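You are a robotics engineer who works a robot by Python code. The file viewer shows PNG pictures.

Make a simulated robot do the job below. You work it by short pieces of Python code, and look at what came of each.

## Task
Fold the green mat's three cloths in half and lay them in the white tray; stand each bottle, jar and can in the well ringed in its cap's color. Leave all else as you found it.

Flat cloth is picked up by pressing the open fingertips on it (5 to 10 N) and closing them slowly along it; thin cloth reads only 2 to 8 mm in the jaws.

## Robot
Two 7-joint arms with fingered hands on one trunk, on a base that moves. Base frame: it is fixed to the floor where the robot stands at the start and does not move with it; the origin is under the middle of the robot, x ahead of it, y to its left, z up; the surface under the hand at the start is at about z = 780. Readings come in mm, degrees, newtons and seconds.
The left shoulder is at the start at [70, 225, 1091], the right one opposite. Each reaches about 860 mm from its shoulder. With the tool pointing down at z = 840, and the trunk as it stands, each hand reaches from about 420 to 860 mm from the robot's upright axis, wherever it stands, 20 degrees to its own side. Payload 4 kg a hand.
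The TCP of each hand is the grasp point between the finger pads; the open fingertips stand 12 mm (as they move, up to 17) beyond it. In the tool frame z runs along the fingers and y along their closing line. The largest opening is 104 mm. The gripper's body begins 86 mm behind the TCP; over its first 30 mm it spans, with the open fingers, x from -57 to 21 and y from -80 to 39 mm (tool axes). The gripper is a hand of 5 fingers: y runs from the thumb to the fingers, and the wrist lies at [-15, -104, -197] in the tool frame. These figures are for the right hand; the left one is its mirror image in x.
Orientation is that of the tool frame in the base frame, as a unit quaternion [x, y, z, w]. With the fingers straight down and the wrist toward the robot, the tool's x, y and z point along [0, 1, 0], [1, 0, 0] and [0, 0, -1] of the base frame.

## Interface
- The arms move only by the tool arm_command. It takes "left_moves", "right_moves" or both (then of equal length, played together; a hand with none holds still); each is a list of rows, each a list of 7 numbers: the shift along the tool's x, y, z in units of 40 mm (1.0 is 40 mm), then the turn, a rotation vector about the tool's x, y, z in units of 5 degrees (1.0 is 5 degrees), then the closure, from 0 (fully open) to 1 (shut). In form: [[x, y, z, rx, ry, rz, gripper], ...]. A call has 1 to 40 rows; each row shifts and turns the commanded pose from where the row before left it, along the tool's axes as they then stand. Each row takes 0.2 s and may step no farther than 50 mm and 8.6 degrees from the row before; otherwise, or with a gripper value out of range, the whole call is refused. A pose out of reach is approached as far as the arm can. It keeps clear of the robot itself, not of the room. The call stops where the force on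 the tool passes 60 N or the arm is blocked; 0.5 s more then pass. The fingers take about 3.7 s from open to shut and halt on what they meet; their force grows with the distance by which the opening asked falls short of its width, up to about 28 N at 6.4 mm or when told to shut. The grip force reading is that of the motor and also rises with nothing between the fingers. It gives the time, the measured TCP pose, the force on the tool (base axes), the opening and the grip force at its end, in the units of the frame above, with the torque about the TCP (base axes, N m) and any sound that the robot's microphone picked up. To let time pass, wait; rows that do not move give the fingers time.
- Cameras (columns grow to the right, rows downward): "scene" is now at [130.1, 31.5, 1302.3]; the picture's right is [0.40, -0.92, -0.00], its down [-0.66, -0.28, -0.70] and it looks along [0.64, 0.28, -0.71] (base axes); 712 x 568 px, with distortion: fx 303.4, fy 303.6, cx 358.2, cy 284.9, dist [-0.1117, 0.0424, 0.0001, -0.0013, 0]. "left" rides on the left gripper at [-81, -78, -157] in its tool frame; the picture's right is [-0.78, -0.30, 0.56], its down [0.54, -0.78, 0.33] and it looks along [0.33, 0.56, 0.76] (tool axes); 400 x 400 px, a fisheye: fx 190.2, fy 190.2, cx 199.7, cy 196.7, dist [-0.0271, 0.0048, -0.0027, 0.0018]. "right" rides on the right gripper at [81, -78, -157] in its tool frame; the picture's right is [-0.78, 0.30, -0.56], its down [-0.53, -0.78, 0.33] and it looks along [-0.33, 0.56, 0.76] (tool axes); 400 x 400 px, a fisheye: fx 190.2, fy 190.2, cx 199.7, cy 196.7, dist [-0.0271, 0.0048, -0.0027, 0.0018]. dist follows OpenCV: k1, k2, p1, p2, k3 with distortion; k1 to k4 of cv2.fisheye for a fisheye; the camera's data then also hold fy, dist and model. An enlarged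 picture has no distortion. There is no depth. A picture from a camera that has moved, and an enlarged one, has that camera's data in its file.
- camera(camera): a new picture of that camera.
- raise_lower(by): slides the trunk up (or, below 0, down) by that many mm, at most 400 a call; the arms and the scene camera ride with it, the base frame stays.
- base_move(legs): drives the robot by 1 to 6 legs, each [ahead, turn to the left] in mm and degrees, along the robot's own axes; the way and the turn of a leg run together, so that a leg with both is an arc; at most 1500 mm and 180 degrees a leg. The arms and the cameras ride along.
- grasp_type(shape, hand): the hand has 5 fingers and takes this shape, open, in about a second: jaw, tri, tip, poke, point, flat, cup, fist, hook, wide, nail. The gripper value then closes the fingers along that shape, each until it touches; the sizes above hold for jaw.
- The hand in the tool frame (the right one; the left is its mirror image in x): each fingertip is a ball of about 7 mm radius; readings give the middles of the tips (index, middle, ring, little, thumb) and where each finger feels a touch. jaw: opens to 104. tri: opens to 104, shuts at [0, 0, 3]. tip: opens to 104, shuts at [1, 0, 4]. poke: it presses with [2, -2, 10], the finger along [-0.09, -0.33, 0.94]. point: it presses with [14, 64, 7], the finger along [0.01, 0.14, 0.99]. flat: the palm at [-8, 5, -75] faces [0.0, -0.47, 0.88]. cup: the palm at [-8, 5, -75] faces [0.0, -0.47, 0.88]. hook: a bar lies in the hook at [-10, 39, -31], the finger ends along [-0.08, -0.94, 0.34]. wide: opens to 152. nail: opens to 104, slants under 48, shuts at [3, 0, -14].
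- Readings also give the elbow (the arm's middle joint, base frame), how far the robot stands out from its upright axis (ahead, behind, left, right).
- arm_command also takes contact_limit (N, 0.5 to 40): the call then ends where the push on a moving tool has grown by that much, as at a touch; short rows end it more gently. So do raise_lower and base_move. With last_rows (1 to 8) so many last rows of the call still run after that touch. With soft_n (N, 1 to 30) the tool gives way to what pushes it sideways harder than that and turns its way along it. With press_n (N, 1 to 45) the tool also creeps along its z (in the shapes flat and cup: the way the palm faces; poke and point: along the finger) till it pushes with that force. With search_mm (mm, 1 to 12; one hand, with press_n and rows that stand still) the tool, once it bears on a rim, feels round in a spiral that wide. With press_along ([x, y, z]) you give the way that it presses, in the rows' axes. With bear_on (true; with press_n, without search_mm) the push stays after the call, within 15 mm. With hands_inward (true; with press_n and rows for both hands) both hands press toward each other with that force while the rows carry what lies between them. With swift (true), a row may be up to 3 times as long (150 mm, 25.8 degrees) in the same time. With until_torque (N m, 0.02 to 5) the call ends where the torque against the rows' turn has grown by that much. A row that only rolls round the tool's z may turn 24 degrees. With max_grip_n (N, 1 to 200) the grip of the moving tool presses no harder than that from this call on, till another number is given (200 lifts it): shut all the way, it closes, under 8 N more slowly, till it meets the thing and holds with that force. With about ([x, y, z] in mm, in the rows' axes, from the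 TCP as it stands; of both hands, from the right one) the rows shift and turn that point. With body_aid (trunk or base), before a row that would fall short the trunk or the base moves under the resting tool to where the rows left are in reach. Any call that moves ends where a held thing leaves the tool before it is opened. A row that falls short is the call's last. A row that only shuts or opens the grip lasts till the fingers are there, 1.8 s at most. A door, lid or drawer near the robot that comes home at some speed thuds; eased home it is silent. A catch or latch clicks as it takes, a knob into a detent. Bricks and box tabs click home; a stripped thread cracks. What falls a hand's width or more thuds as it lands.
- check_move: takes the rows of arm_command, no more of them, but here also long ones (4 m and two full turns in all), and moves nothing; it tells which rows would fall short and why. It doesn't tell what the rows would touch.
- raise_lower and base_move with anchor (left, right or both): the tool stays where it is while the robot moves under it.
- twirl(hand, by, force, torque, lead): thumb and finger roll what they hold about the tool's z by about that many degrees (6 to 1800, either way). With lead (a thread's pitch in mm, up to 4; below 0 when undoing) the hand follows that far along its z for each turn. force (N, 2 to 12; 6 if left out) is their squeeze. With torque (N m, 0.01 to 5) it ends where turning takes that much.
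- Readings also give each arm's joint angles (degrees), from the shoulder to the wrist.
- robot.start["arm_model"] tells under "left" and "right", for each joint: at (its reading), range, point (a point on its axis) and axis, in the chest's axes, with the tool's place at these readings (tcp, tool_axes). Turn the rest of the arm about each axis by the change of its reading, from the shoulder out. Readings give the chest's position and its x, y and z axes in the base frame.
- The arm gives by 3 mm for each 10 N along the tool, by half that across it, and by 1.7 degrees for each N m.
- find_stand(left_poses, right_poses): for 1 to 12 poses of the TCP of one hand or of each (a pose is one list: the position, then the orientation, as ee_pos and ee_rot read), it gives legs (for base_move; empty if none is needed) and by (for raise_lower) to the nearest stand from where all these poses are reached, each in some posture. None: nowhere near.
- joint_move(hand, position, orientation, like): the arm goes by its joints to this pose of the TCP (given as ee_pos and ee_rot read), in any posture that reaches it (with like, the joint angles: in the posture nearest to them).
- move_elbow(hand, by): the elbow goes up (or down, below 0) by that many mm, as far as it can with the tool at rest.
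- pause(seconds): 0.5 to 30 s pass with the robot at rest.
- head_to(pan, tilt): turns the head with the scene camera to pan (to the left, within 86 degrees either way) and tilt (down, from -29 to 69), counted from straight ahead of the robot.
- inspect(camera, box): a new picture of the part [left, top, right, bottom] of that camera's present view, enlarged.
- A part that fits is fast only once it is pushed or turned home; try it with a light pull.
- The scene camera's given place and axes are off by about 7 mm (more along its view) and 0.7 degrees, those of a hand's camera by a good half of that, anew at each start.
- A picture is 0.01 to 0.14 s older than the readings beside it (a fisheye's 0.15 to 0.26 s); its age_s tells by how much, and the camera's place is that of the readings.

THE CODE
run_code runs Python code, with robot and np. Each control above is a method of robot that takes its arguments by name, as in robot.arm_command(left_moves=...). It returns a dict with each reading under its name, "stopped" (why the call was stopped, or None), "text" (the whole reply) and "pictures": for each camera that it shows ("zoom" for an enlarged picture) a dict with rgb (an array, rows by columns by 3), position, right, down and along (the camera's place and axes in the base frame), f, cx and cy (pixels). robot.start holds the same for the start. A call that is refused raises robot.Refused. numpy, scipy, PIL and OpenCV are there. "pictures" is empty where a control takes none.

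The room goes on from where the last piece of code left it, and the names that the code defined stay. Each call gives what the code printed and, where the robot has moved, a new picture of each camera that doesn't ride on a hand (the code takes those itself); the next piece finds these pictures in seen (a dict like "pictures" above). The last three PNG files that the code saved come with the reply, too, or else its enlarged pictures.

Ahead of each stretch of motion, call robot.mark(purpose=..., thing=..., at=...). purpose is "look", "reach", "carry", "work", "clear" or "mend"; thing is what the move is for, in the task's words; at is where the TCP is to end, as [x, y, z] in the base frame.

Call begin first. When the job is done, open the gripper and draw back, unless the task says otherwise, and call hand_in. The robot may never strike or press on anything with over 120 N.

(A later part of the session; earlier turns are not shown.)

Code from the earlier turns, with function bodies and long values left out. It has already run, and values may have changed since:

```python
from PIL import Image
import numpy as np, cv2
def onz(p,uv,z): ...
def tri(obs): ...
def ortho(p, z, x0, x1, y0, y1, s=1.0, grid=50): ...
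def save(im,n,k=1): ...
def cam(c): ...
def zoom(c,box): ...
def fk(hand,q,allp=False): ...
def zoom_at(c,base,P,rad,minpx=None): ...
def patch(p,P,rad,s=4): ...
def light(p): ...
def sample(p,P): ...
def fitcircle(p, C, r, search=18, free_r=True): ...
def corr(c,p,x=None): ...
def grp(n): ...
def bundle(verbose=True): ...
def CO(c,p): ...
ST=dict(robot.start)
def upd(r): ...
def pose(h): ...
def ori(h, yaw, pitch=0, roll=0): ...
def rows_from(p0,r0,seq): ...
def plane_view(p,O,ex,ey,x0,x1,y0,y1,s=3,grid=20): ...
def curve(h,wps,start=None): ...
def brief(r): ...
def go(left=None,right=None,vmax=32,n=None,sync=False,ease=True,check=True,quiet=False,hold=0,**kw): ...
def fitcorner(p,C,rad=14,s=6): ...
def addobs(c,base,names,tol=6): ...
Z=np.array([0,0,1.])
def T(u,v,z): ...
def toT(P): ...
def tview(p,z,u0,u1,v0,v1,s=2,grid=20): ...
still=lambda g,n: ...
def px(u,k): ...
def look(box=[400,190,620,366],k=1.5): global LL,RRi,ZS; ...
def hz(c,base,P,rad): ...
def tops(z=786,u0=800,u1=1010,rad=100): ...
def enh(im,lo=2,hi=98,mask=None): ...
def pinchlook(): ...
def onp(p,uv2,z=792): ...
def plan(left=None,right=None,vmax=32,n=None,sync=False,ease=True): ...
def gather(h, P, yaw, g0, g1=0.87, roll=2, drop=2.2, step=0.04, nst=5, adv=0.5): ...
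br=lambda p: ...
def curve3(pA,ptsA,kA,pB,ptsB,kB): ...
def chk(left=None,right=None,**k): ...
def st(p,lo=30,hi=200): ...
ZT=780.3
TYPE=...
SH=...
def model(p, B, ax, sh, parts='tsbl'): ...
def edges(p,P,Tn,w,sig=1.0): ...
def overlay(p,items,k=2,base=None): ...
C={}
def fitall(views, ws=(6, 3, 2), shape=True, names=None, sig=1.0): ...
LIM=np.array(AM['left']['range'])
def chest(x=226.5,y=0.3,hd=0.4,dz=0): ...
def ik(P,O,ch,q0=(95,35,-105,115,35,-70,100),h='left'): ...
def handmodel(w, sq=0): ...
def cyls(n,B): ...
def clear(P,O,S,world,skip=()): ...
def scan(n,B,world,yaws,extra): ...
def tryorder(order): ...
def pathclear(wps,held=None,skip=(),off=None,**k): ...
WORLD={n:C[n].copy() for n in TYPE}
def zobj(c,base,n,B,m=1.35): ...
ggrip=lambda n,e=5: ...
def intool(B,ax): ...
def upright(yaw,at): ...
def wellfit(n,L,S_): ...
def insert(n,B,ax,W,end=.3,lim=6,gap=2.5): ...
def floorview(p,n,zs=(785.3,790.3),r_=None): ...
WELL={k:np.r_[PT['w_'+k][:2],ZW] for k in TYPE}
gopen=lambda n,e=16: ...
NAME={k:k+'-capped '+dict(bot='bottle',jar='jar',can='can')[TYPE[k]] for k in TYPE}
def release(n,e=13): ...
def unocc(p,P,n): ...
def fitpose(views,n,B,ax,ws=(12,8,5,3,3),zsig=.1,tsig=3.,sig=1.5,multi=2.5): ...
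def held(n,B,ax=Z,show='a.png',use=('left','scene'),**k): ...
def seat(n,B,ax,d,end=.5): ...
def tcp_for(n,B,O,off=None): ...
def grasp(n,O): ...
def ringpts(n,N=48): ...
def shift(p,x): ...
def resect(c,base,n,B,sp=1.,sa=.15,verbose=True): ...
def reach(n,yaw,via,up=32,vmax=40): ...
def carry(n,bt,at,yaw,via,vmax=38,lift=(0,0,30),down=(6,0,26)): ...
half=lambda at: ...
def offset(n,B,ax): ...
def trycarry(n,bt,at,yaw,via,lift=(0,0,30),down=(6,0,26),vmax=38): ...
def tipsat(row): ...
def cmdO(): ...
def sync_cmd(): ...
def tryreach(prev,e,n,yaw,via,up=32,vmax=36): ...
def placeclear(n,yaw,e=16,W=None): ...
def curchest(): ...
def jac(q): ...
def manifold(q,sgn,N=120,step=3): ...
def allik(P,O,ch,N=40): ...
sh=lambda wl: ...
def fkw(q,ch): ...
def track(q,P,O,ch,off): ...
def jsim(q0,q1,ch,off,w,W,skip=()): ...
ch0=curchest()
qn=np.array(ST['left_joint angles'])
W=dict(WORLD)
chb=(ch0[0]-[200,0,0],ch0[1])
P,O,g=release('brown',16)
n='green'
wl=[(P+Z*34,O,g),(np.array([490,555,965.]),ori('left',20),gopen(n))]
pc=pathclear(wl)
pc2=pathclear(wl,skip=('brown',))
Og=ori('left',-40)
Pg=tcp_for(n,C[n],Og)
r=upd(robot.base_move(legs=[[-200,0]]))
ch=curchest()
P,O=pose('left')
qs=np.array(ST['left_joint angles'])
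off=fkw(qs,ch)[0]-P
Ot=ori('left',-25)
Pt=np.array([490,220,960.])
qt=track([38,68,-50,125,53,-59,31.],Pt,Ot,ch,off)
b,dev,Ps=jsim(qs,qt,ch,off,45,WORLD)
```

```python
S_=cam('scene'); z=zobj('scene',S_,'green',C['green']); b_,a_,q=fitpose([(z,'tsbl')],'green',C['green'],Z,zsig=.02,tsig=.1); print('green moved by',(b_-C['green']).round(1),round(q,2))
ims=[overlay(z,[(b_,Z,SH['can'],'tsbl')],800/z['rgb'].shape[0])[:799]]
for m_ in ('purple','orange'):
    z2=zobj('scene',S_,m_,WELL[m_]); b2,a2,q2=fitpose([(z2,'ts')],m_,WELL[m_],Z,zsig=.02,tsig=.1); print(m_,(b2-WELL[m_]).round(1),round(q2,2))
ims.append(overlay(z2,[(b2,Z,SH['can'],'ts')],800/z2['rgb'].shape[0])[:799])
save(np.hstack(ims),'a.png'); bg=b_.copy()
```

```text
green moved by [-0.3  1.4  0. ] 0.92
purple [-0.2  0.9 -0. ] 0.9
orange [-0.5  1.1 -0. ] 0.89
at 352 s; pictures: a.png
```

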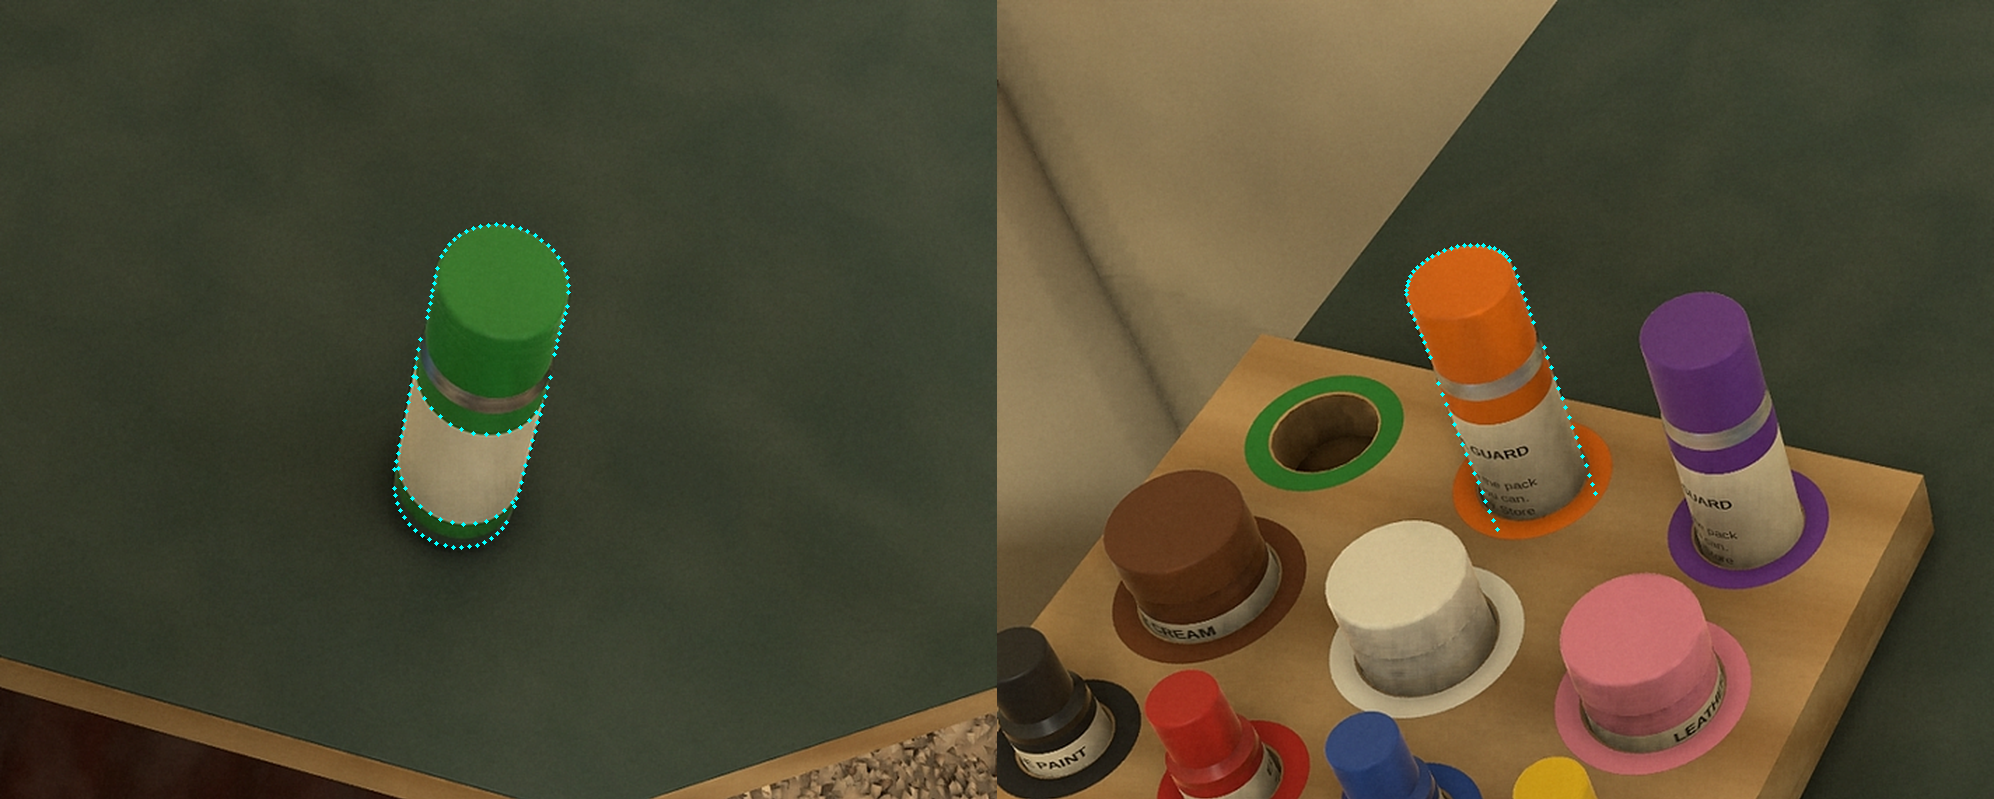

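```python
C['green']=np.r_[bg[:2],ZT]; WORLD['green']=C['green'].copy()
robot.mark(purpose='reach',thing=NAME[n],at=tcp_for(n,C[n],ori('left',-40)).tolist())
r=upd(robot.joint_move(hand='left',position=Pt.tolist(),orientation=Ot.as_quat().tolist(),like=qt.tolist())); brief(r); assert r['stopped'] is None
_=sync_cmd()
Og=ori('left',-40); Pg=tcp_for(n,C[n],Og); via=[(np.array([500,75,942.]),ori('left',-38),gopen(n))]
t=chk(left=via+[(Pg+Z*32,Og,gopen(n)),(Pg,Og,gopen(n))],vmax=32)[1]; print(t.split('\n')[0]); assert t.startswith('every')
O=reach(n,-40,via,vmax=32)
```

```text
t 355.0 stopped: None
  left [490.8, 219.7, 960.3] F [-0.2, 1.0, -0.1] w 41.8 gf 0.0 q [36, 68, -48, 127, 52, -59, 31] elbow [185.0, 525.0, 1144.0]
  right [429.5, -302.1, 1012.8] F [0.7, 1.5, -1.8] w 45.6 gf 0.0 q [76, 93, -88, 144, -134, 54, -117] elbow [100.0, -556.0, 1246.0]
cmd - measured [-0.5  0.3 -0.1] [-0.1  -0.06  0.01]
every row is in reach
clear (np.float64(12.9), 'green', 39, 'hand')
t 357.4 stopped: None
  left [499.9, 41.0, 917.2] F [0.1, 0.3, 0.6] w 41.8 gf 0.2 q [42, 37, -60, 118, 39, -69, 28] elbow [285.0, 411.0, 1051.0]
  right [429.6, -302.1, 1012.6] F [-0.7, -0.8, -0.6] w 45.6 gf 0.1 q [76, 93, -88, 144, -134, 54, -117] elbow [100.0, -556.0, 1246.0]
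  | left joints allow a turn about the tool's z of: [200.0, -60.0]
moved by [ 0.6 -1.7  0. ] score 0.61
at 357 s; pictures: scene, c.png
```

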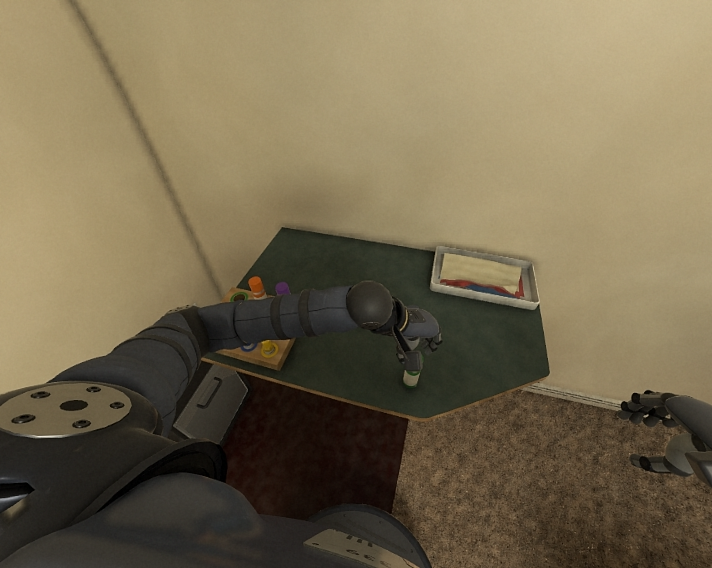

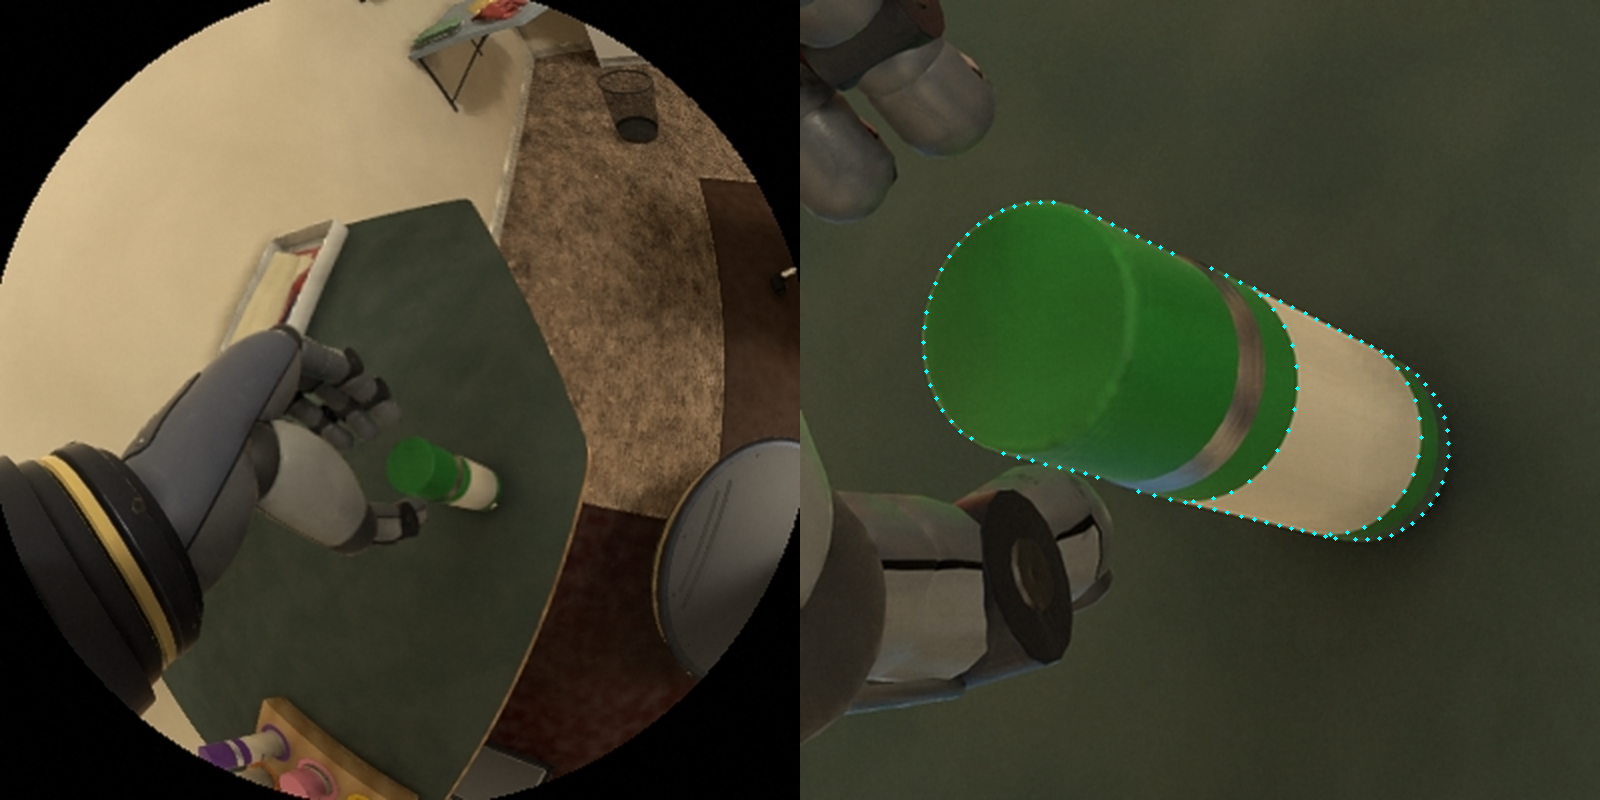

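```python
_=sync_cmd(); bt,at=grasp(n,O); _=sync_cmd()
for nm,yaw,via,down in (('near',0,[((495,200,975),-28),((480,400,992),-12),((490,530,992),-3)],(-6,-4,40)),
               ('far',0,[((580,200,945),-28),((645,400,950),-12),((630,545,950),-3)],(14,0,24)),
               ('far2',10,[((590,200,945),-25),((650,400,950),-5),((630,550,950),8)],(14,0,24))):
    c=trycarry(n,bt,at,yaw,via,lift=(2,6,32),down=down,vmax=34); print(nm,c[0],c[1][0],c[1][1].split('\n')[0][:300])
```

```text
cmd - measured [-0.3 -0.5  1. ] [-0.1  -0.05 -0.06]
None [500.1, 39.0, 886.4] [-0.9, 0.0, 0.7] 23.8 10.1 [[-3.6, 13.8, 4.4], [9.4, 14.0, 4.1], None, None, [-0.3, -17.4, 3.3]]
[[-6.1, 17.9, 4.9], [12.3, 19.4, 3.1], [28.2, 11.6, 0.4], [41.5, 14.6, -12.6], [0.3, -22.9, 3.6]] aim [500.6  38.5 885.8]
base [501.9  43.  780.3] tilt [ 0.8 -1.1] score 0.84 | in tool [  4.2  -1.2 106.1] [ 0.3 -1.3]
cmd - measured [-0.1 -1.1 -0.3] [ 0.    0.   -0.04]
near (np.float64(26.3), 'orange', 30, 'held') 25 every row is in reach
far (np.float64(32.2), 'brown', 39, 'held') 27 every row is in reach
far2 (np.float64(32.3), 'brown', 39, 'held') 27 every row is in reach
at 360 s; pictures: scene, a.png
```

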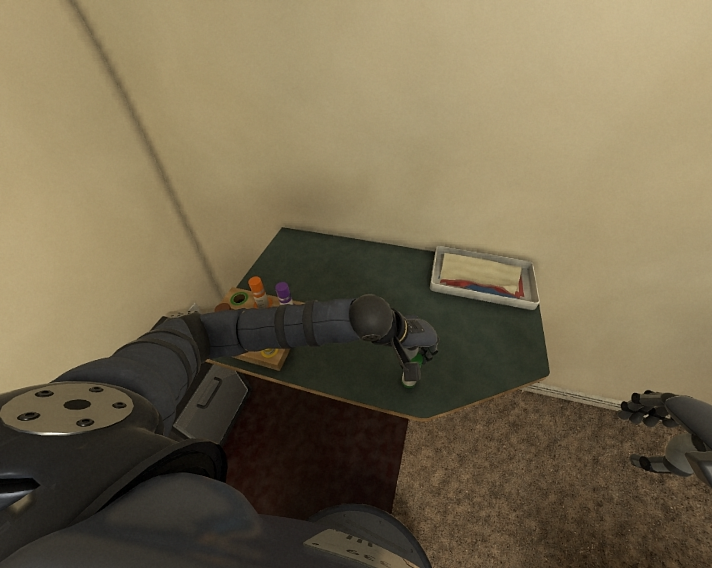

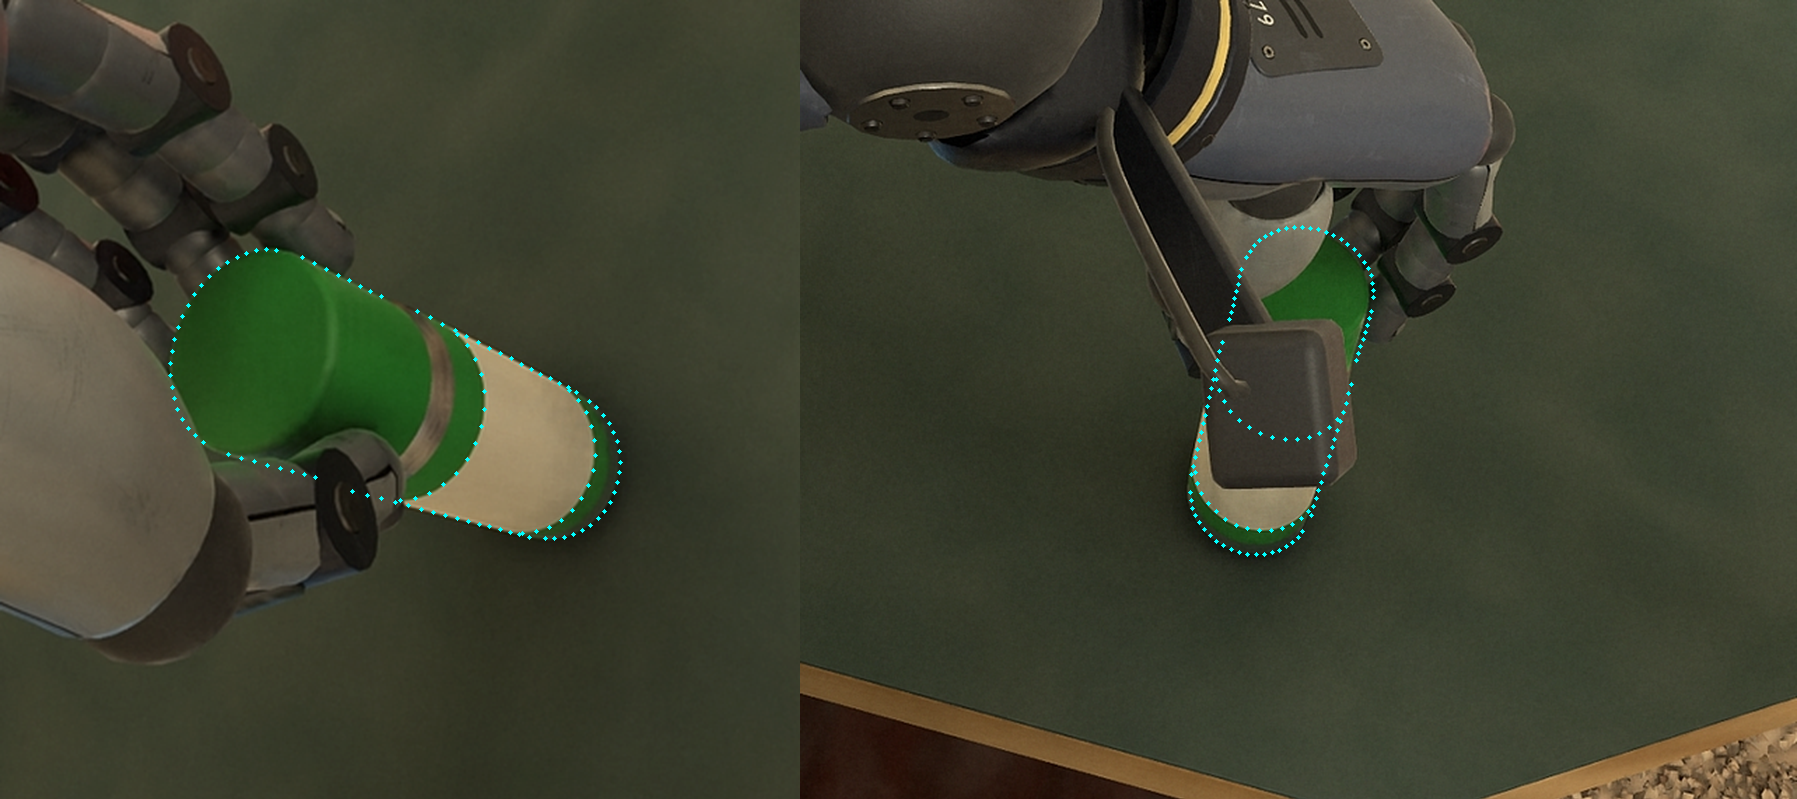

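```python
B,o=carry(n,bt,at,0,[((580,200,945),-28),((645,400,950),-12),((630,548,950),-3)],lift=(2,6,32),down=(14,0,24),vmax=34)
```

```text
clear (np.float64(32.2), 'brown', 39, 'held')
t 365.9 stopped: None
  left [535.6, 574.4, 922.6] F [-0.1, -0.2, -0.4] w 24.1 gf 10.1 q [23, 83, -40, 78, 96, -34, -13] elbow [129.0, 550.0, 1202.0]
  right [429.6, -302.1, 1012.6] F [0.9, -1.7, -0.1] w 45.6 gf 0.2 q [76, 93, -88, 144, -134, 54, -117] elbow [100.0, -556.0, 1246.0]
  | left_mean force: [0.05, -0.16, -0.43]
  | left_touch: [[-5.1, 13.5, 3.5], [8.7, 14.2, 4.3], -, -, [0.1, -17.1, 2.7]]
  | right_mean force: [0.86, -1.62, -0.07]
  | left joints allow a turn about the tool's z of: [70.0, -170.0]
[[-6.5, 18.4, 4.1], [10.7, 18.6, 4.6], [28.2, 11.6, 0.4], [41.5, 14.6, -12.6], [0.9, -23.1, 2.8]]
well left [-0.1  -0.38] 26.69 0.72
well scene [-0.09 -0.03] 26.65 0.78
left off [-0.08 -0.35  6.21] tilt [-0.5  0.2] 0.83
scene off [0.25 0.62 6.18] tilt [-0.7  0.1] 0.73
combined offset, lift in hand [-0.44 -0.6   1.13]
at 366 s; pictures: scene, a.png
```

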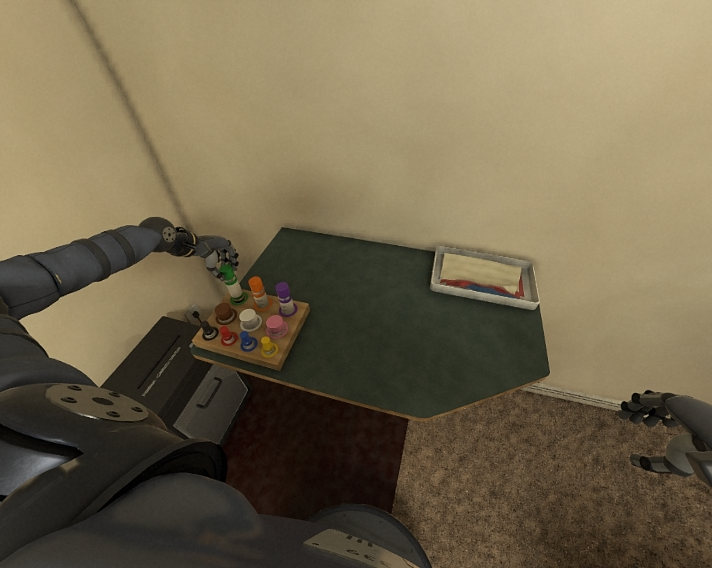

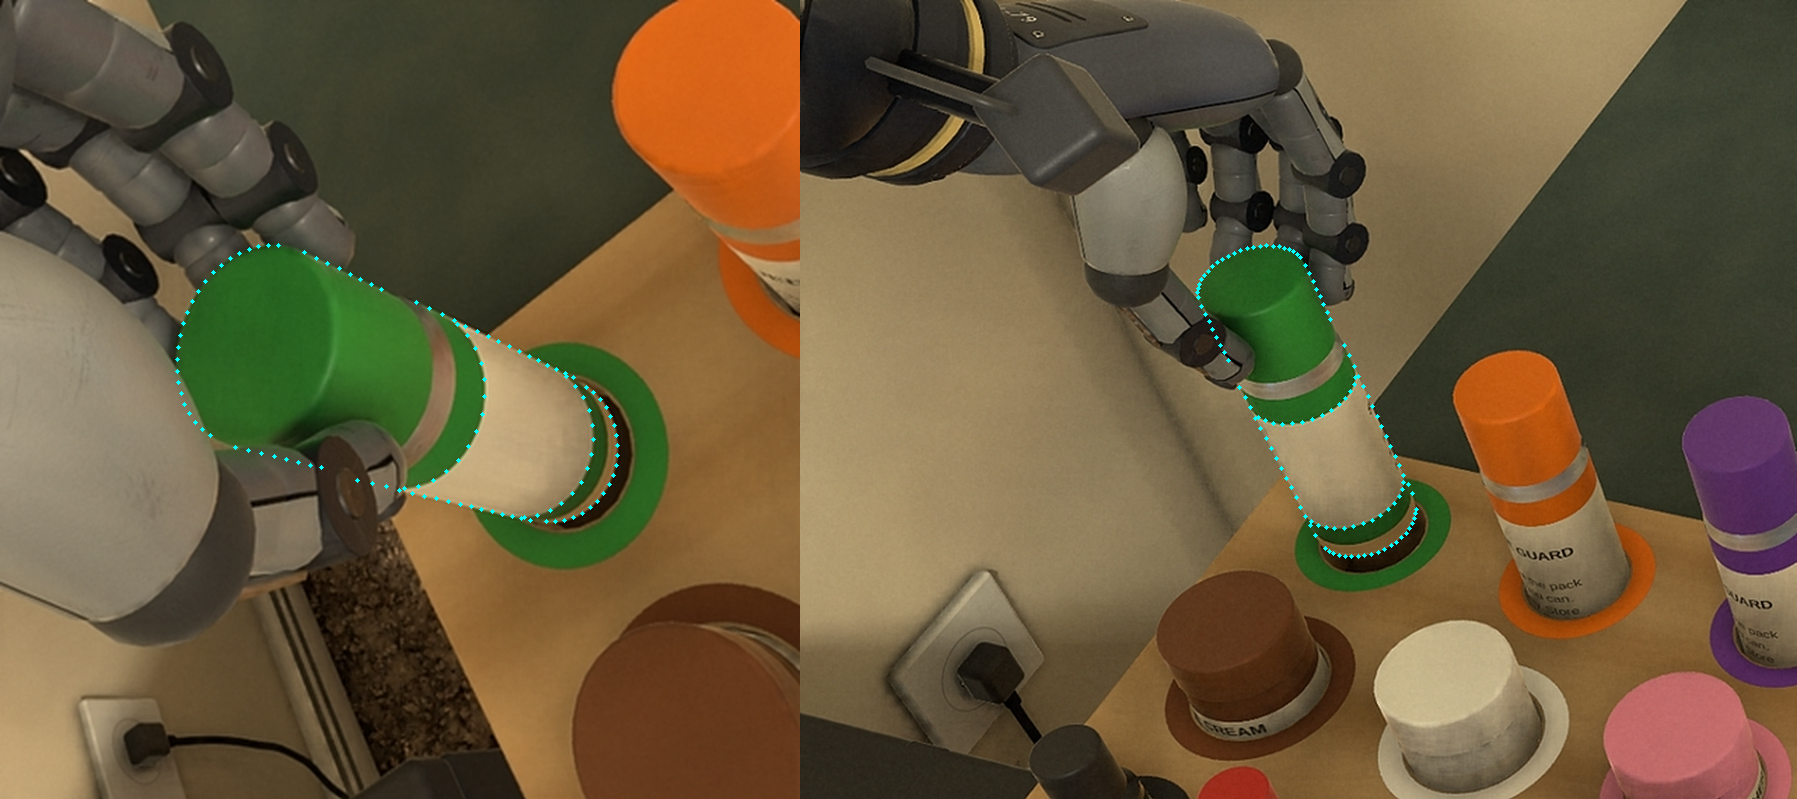

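```python
t=chk(left=[(pose('left')[0]-Z*28,pose('left')[1],1)],vmax=6)[1]; assert t.startswith('every'),t
d=o['d'].copy(); d[:2]=[-0.3,-0.45]
r=seat(n,B,o['left'][1],d)
```

```text
t 368.3 stopped: None
  left [536.7, 573.7, 894.3] F [0.8, -1.0, 0.8] w 24.8 gf 10.4 q [22, 79, -40, 76, 94, -34, -14] elbow [136.0, 546.0, 1183.0]
  right [429.6, -302.1, 1012.6] F [0.8, -1.7, -0.2] w 45.6 gf 0.1 q [76, 93, -88, 144, -134, 54, -117] elbow [100.0, -556.0, 1246.0]
  | left_touch: [[-4.9, 13.4, 4.1], [9.6, 13.7, 3.5], -, -, [-1.1, -18.2, 3.4]]
  | left joints allow a turn about the tool's z of: [70.0, 0.0]
base z now 788.2
at 368 s; pictures: scene, b.png
```

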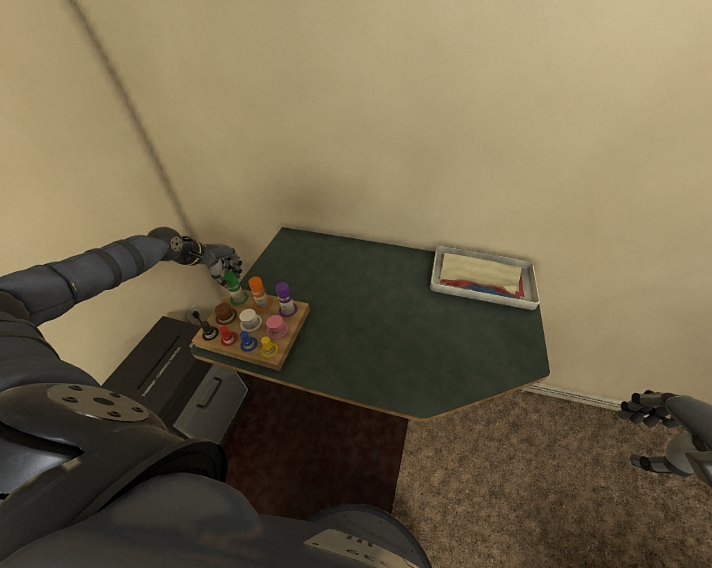

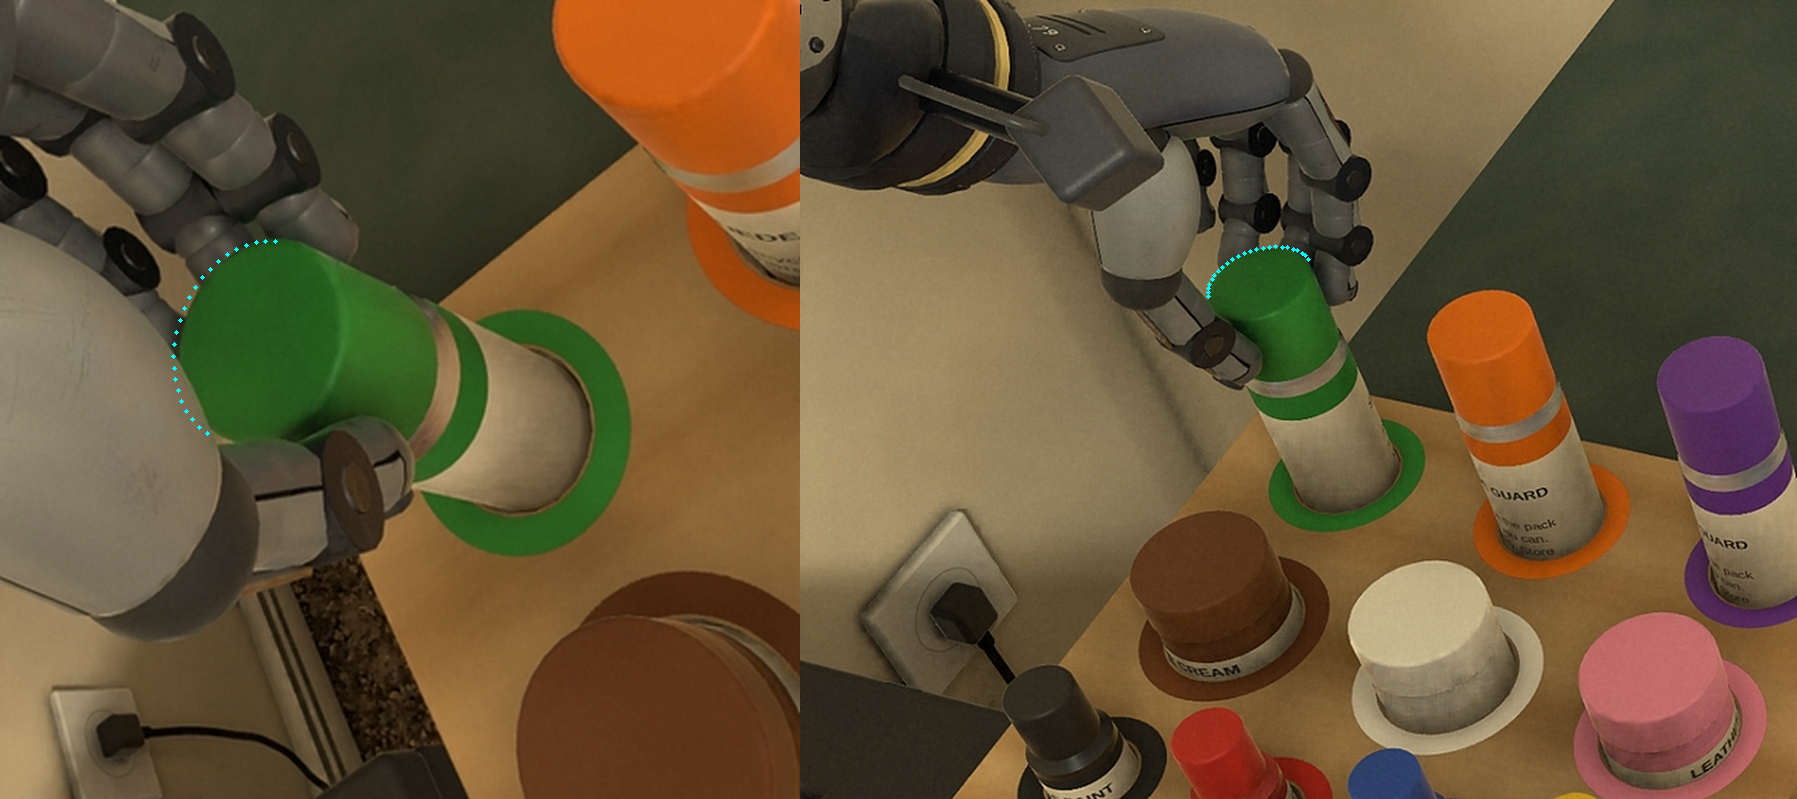

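```python
P,O,g=release('green',15); _=sync_cmd(); P,O=pose('left')
E=np.array([440,570,1040.]); wl=[(P+Z*34,O,g),(np.array([510,572,990.]),O,.4),(E,O,.2)]
pc=pathclear(wl); print(pc); assert pc[0]>1
robot.mark(purpose='clear',thing=NAME['green'],at=E.tolist())
r=go(left=wl,vmax=30,hold=1)
S_=cam('scene')
z1=hz('scene',S_,np.array([480,490,830.]),150); save(z1['rgb'],'a.png')
z2=robot.inspect(camera='scene',box=[420,225,550,330])['pictures']['zoom']; save(z2['rgb'],'b.png')
L=cam('left'); z3=hz('left',L,np.array([480,490,820.]),150); save(z3['rgb'],'c.png')
print(z1['rgb'].shape,z2['rgb'].shape,z3['rgb'].shape)
```

```text
released None 39.4 None
cmd - measured [ 0.4  0.2 -0.1] [-0.17 -0.16 -0.21]
(np.float64(4.0), 'green', 2, 'hand')
t 371.9 stopped: None
  left [440.0, 569.8, 1039.6] F [0.0, 0.3, -0.5] w 83.0 gf 0.0 q [36, 111, -58, 99, 117, -31, -18] elbow [43.0, 539.0, 1335.0]
  right [429.6, -302.1, 1012.6] F [0.7, -1.8, -0.8] w 45.6 gf 0.1 q [76, 93, -88, 144, -134, 54, -117] elbow [100.0, -556.0, 1246.0]
  | left joints allow a turn about the tool's z of: [110.0, -10.0]
(571, 712, 3) (571, 712, 3) (400, 400, 3)
at 372 s; pictures: scene, a.png, b.png, c.png
```

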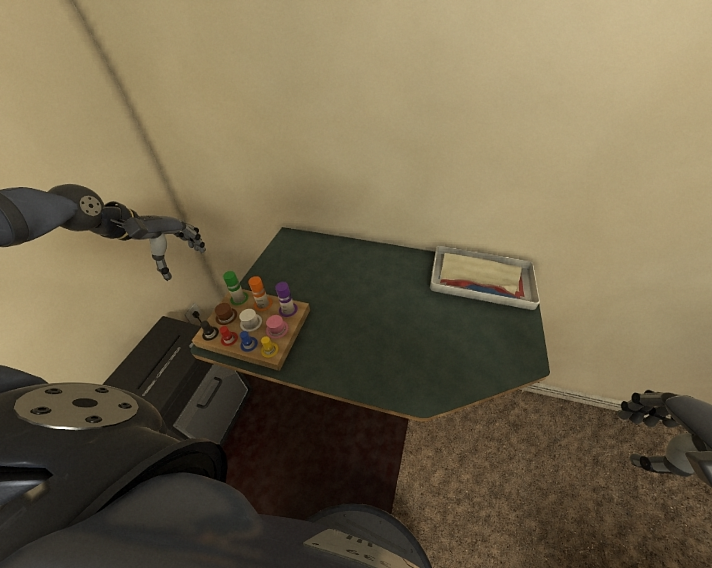

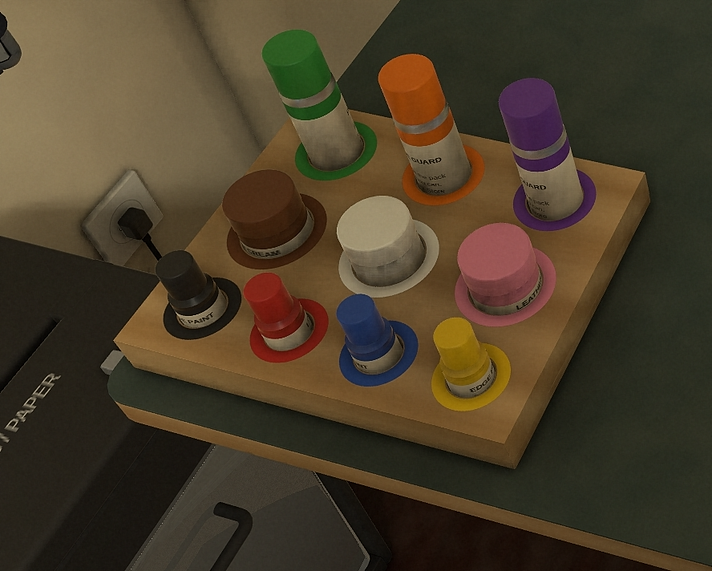

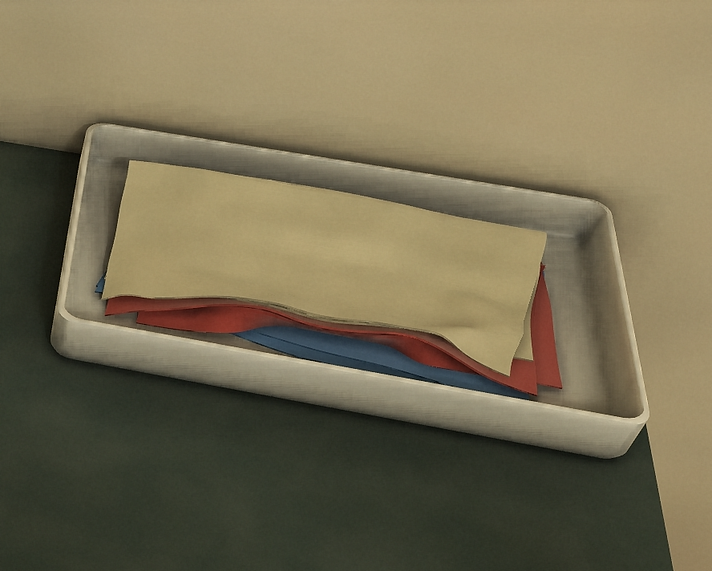

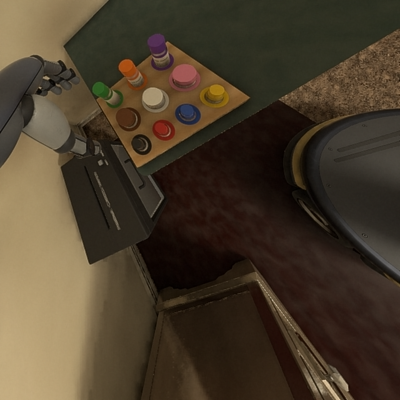

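```python
S_=cam('scene'); L=cam('left'); ims=[]
for m_ in WELL:
    zs=zobj('scene',S_,m_,WELL[m_],1.3); zl=zobj('left',L,m_,WELL[m_],1.3)
    b2,a2,q2=fitpose([(zs,'t'),(zl,'t')],m_,WELL[m_],Z,zsig=5,tsig=.3)
    print(m_,'top off from seated',(b2-WELL[m_]).round(1),round(q2,2))
    ims.append(np.array(Image.fromarray(overlay(zs,[(WELL[m_],Z,SH[TYPE[m_]],'t')],1)).resize((400,320))))
save(np.vstack([np.hstack(ims[:5]),np.hstack(ims[5:])]),'a.png')
```

```text
green top off from seated [0.5 0.5 1. ] 0.82
orange top off from seated [-0.5 -1.1  1.3] 0.97
purple top off from seated [-0.4 -1.3  1.3] 0.94
white top off from seated [-0.9 -0.7  1.6] 0.94
pink top off from seated [-1.1 -1.3  1.6] 0.9
brown top off from seated [-0.3 -0.6  1.2] 0.82
black top off from seated [-0.4 -0.8  1.3] 0.6
yellow top off from seated [-0.4 -0.4  1.8] 0.85
blue top off from seated [-0.4  0.1  1.7] 0.69
red top off from seated [-0.8  0.1  0.9] 0.75
at 372 s; pictures: a.png
```

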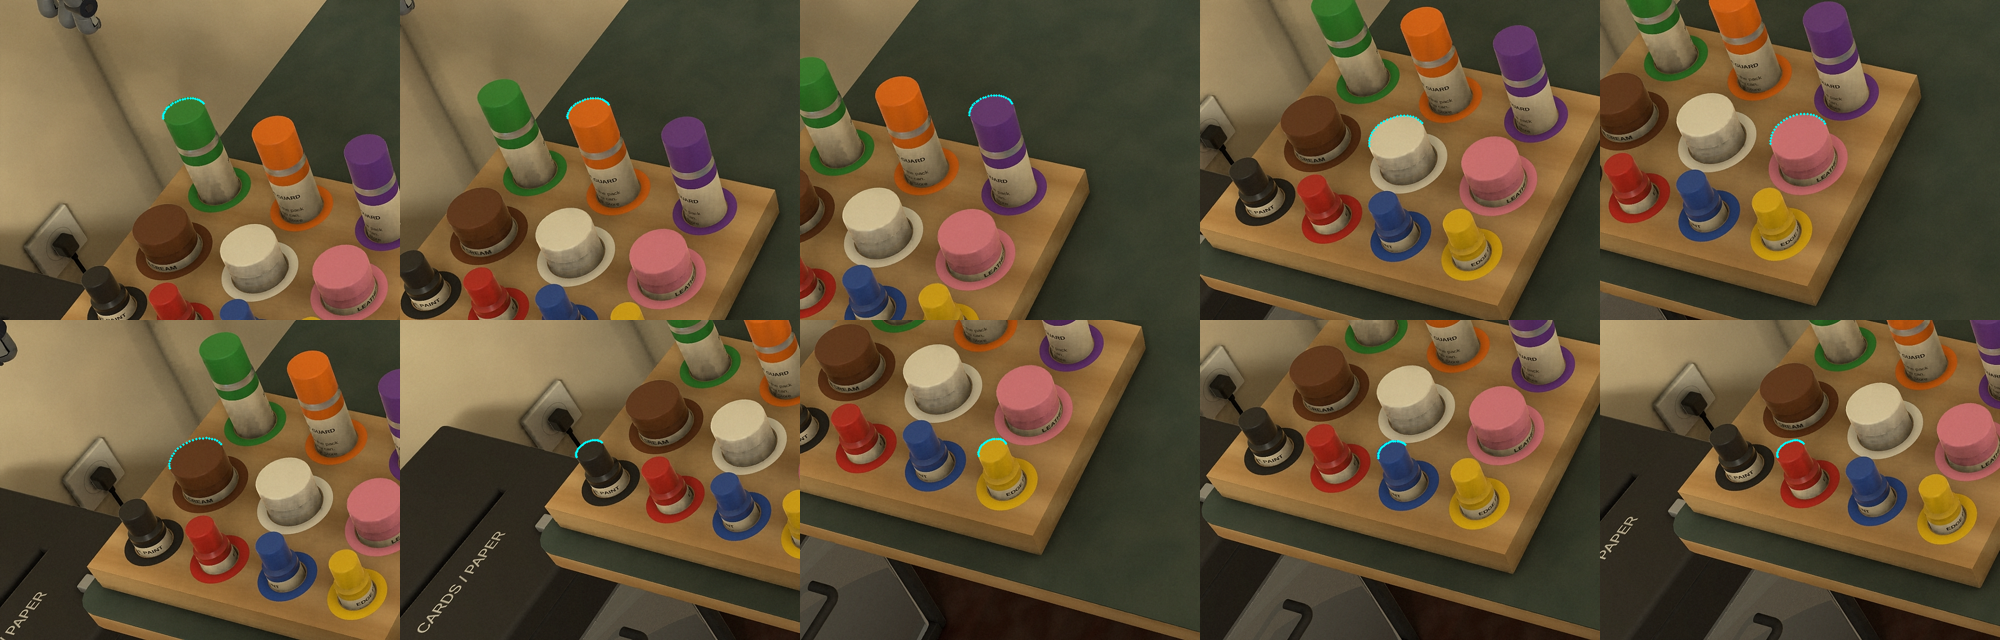

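Request:
hand_in()

```text
Handed in.
```

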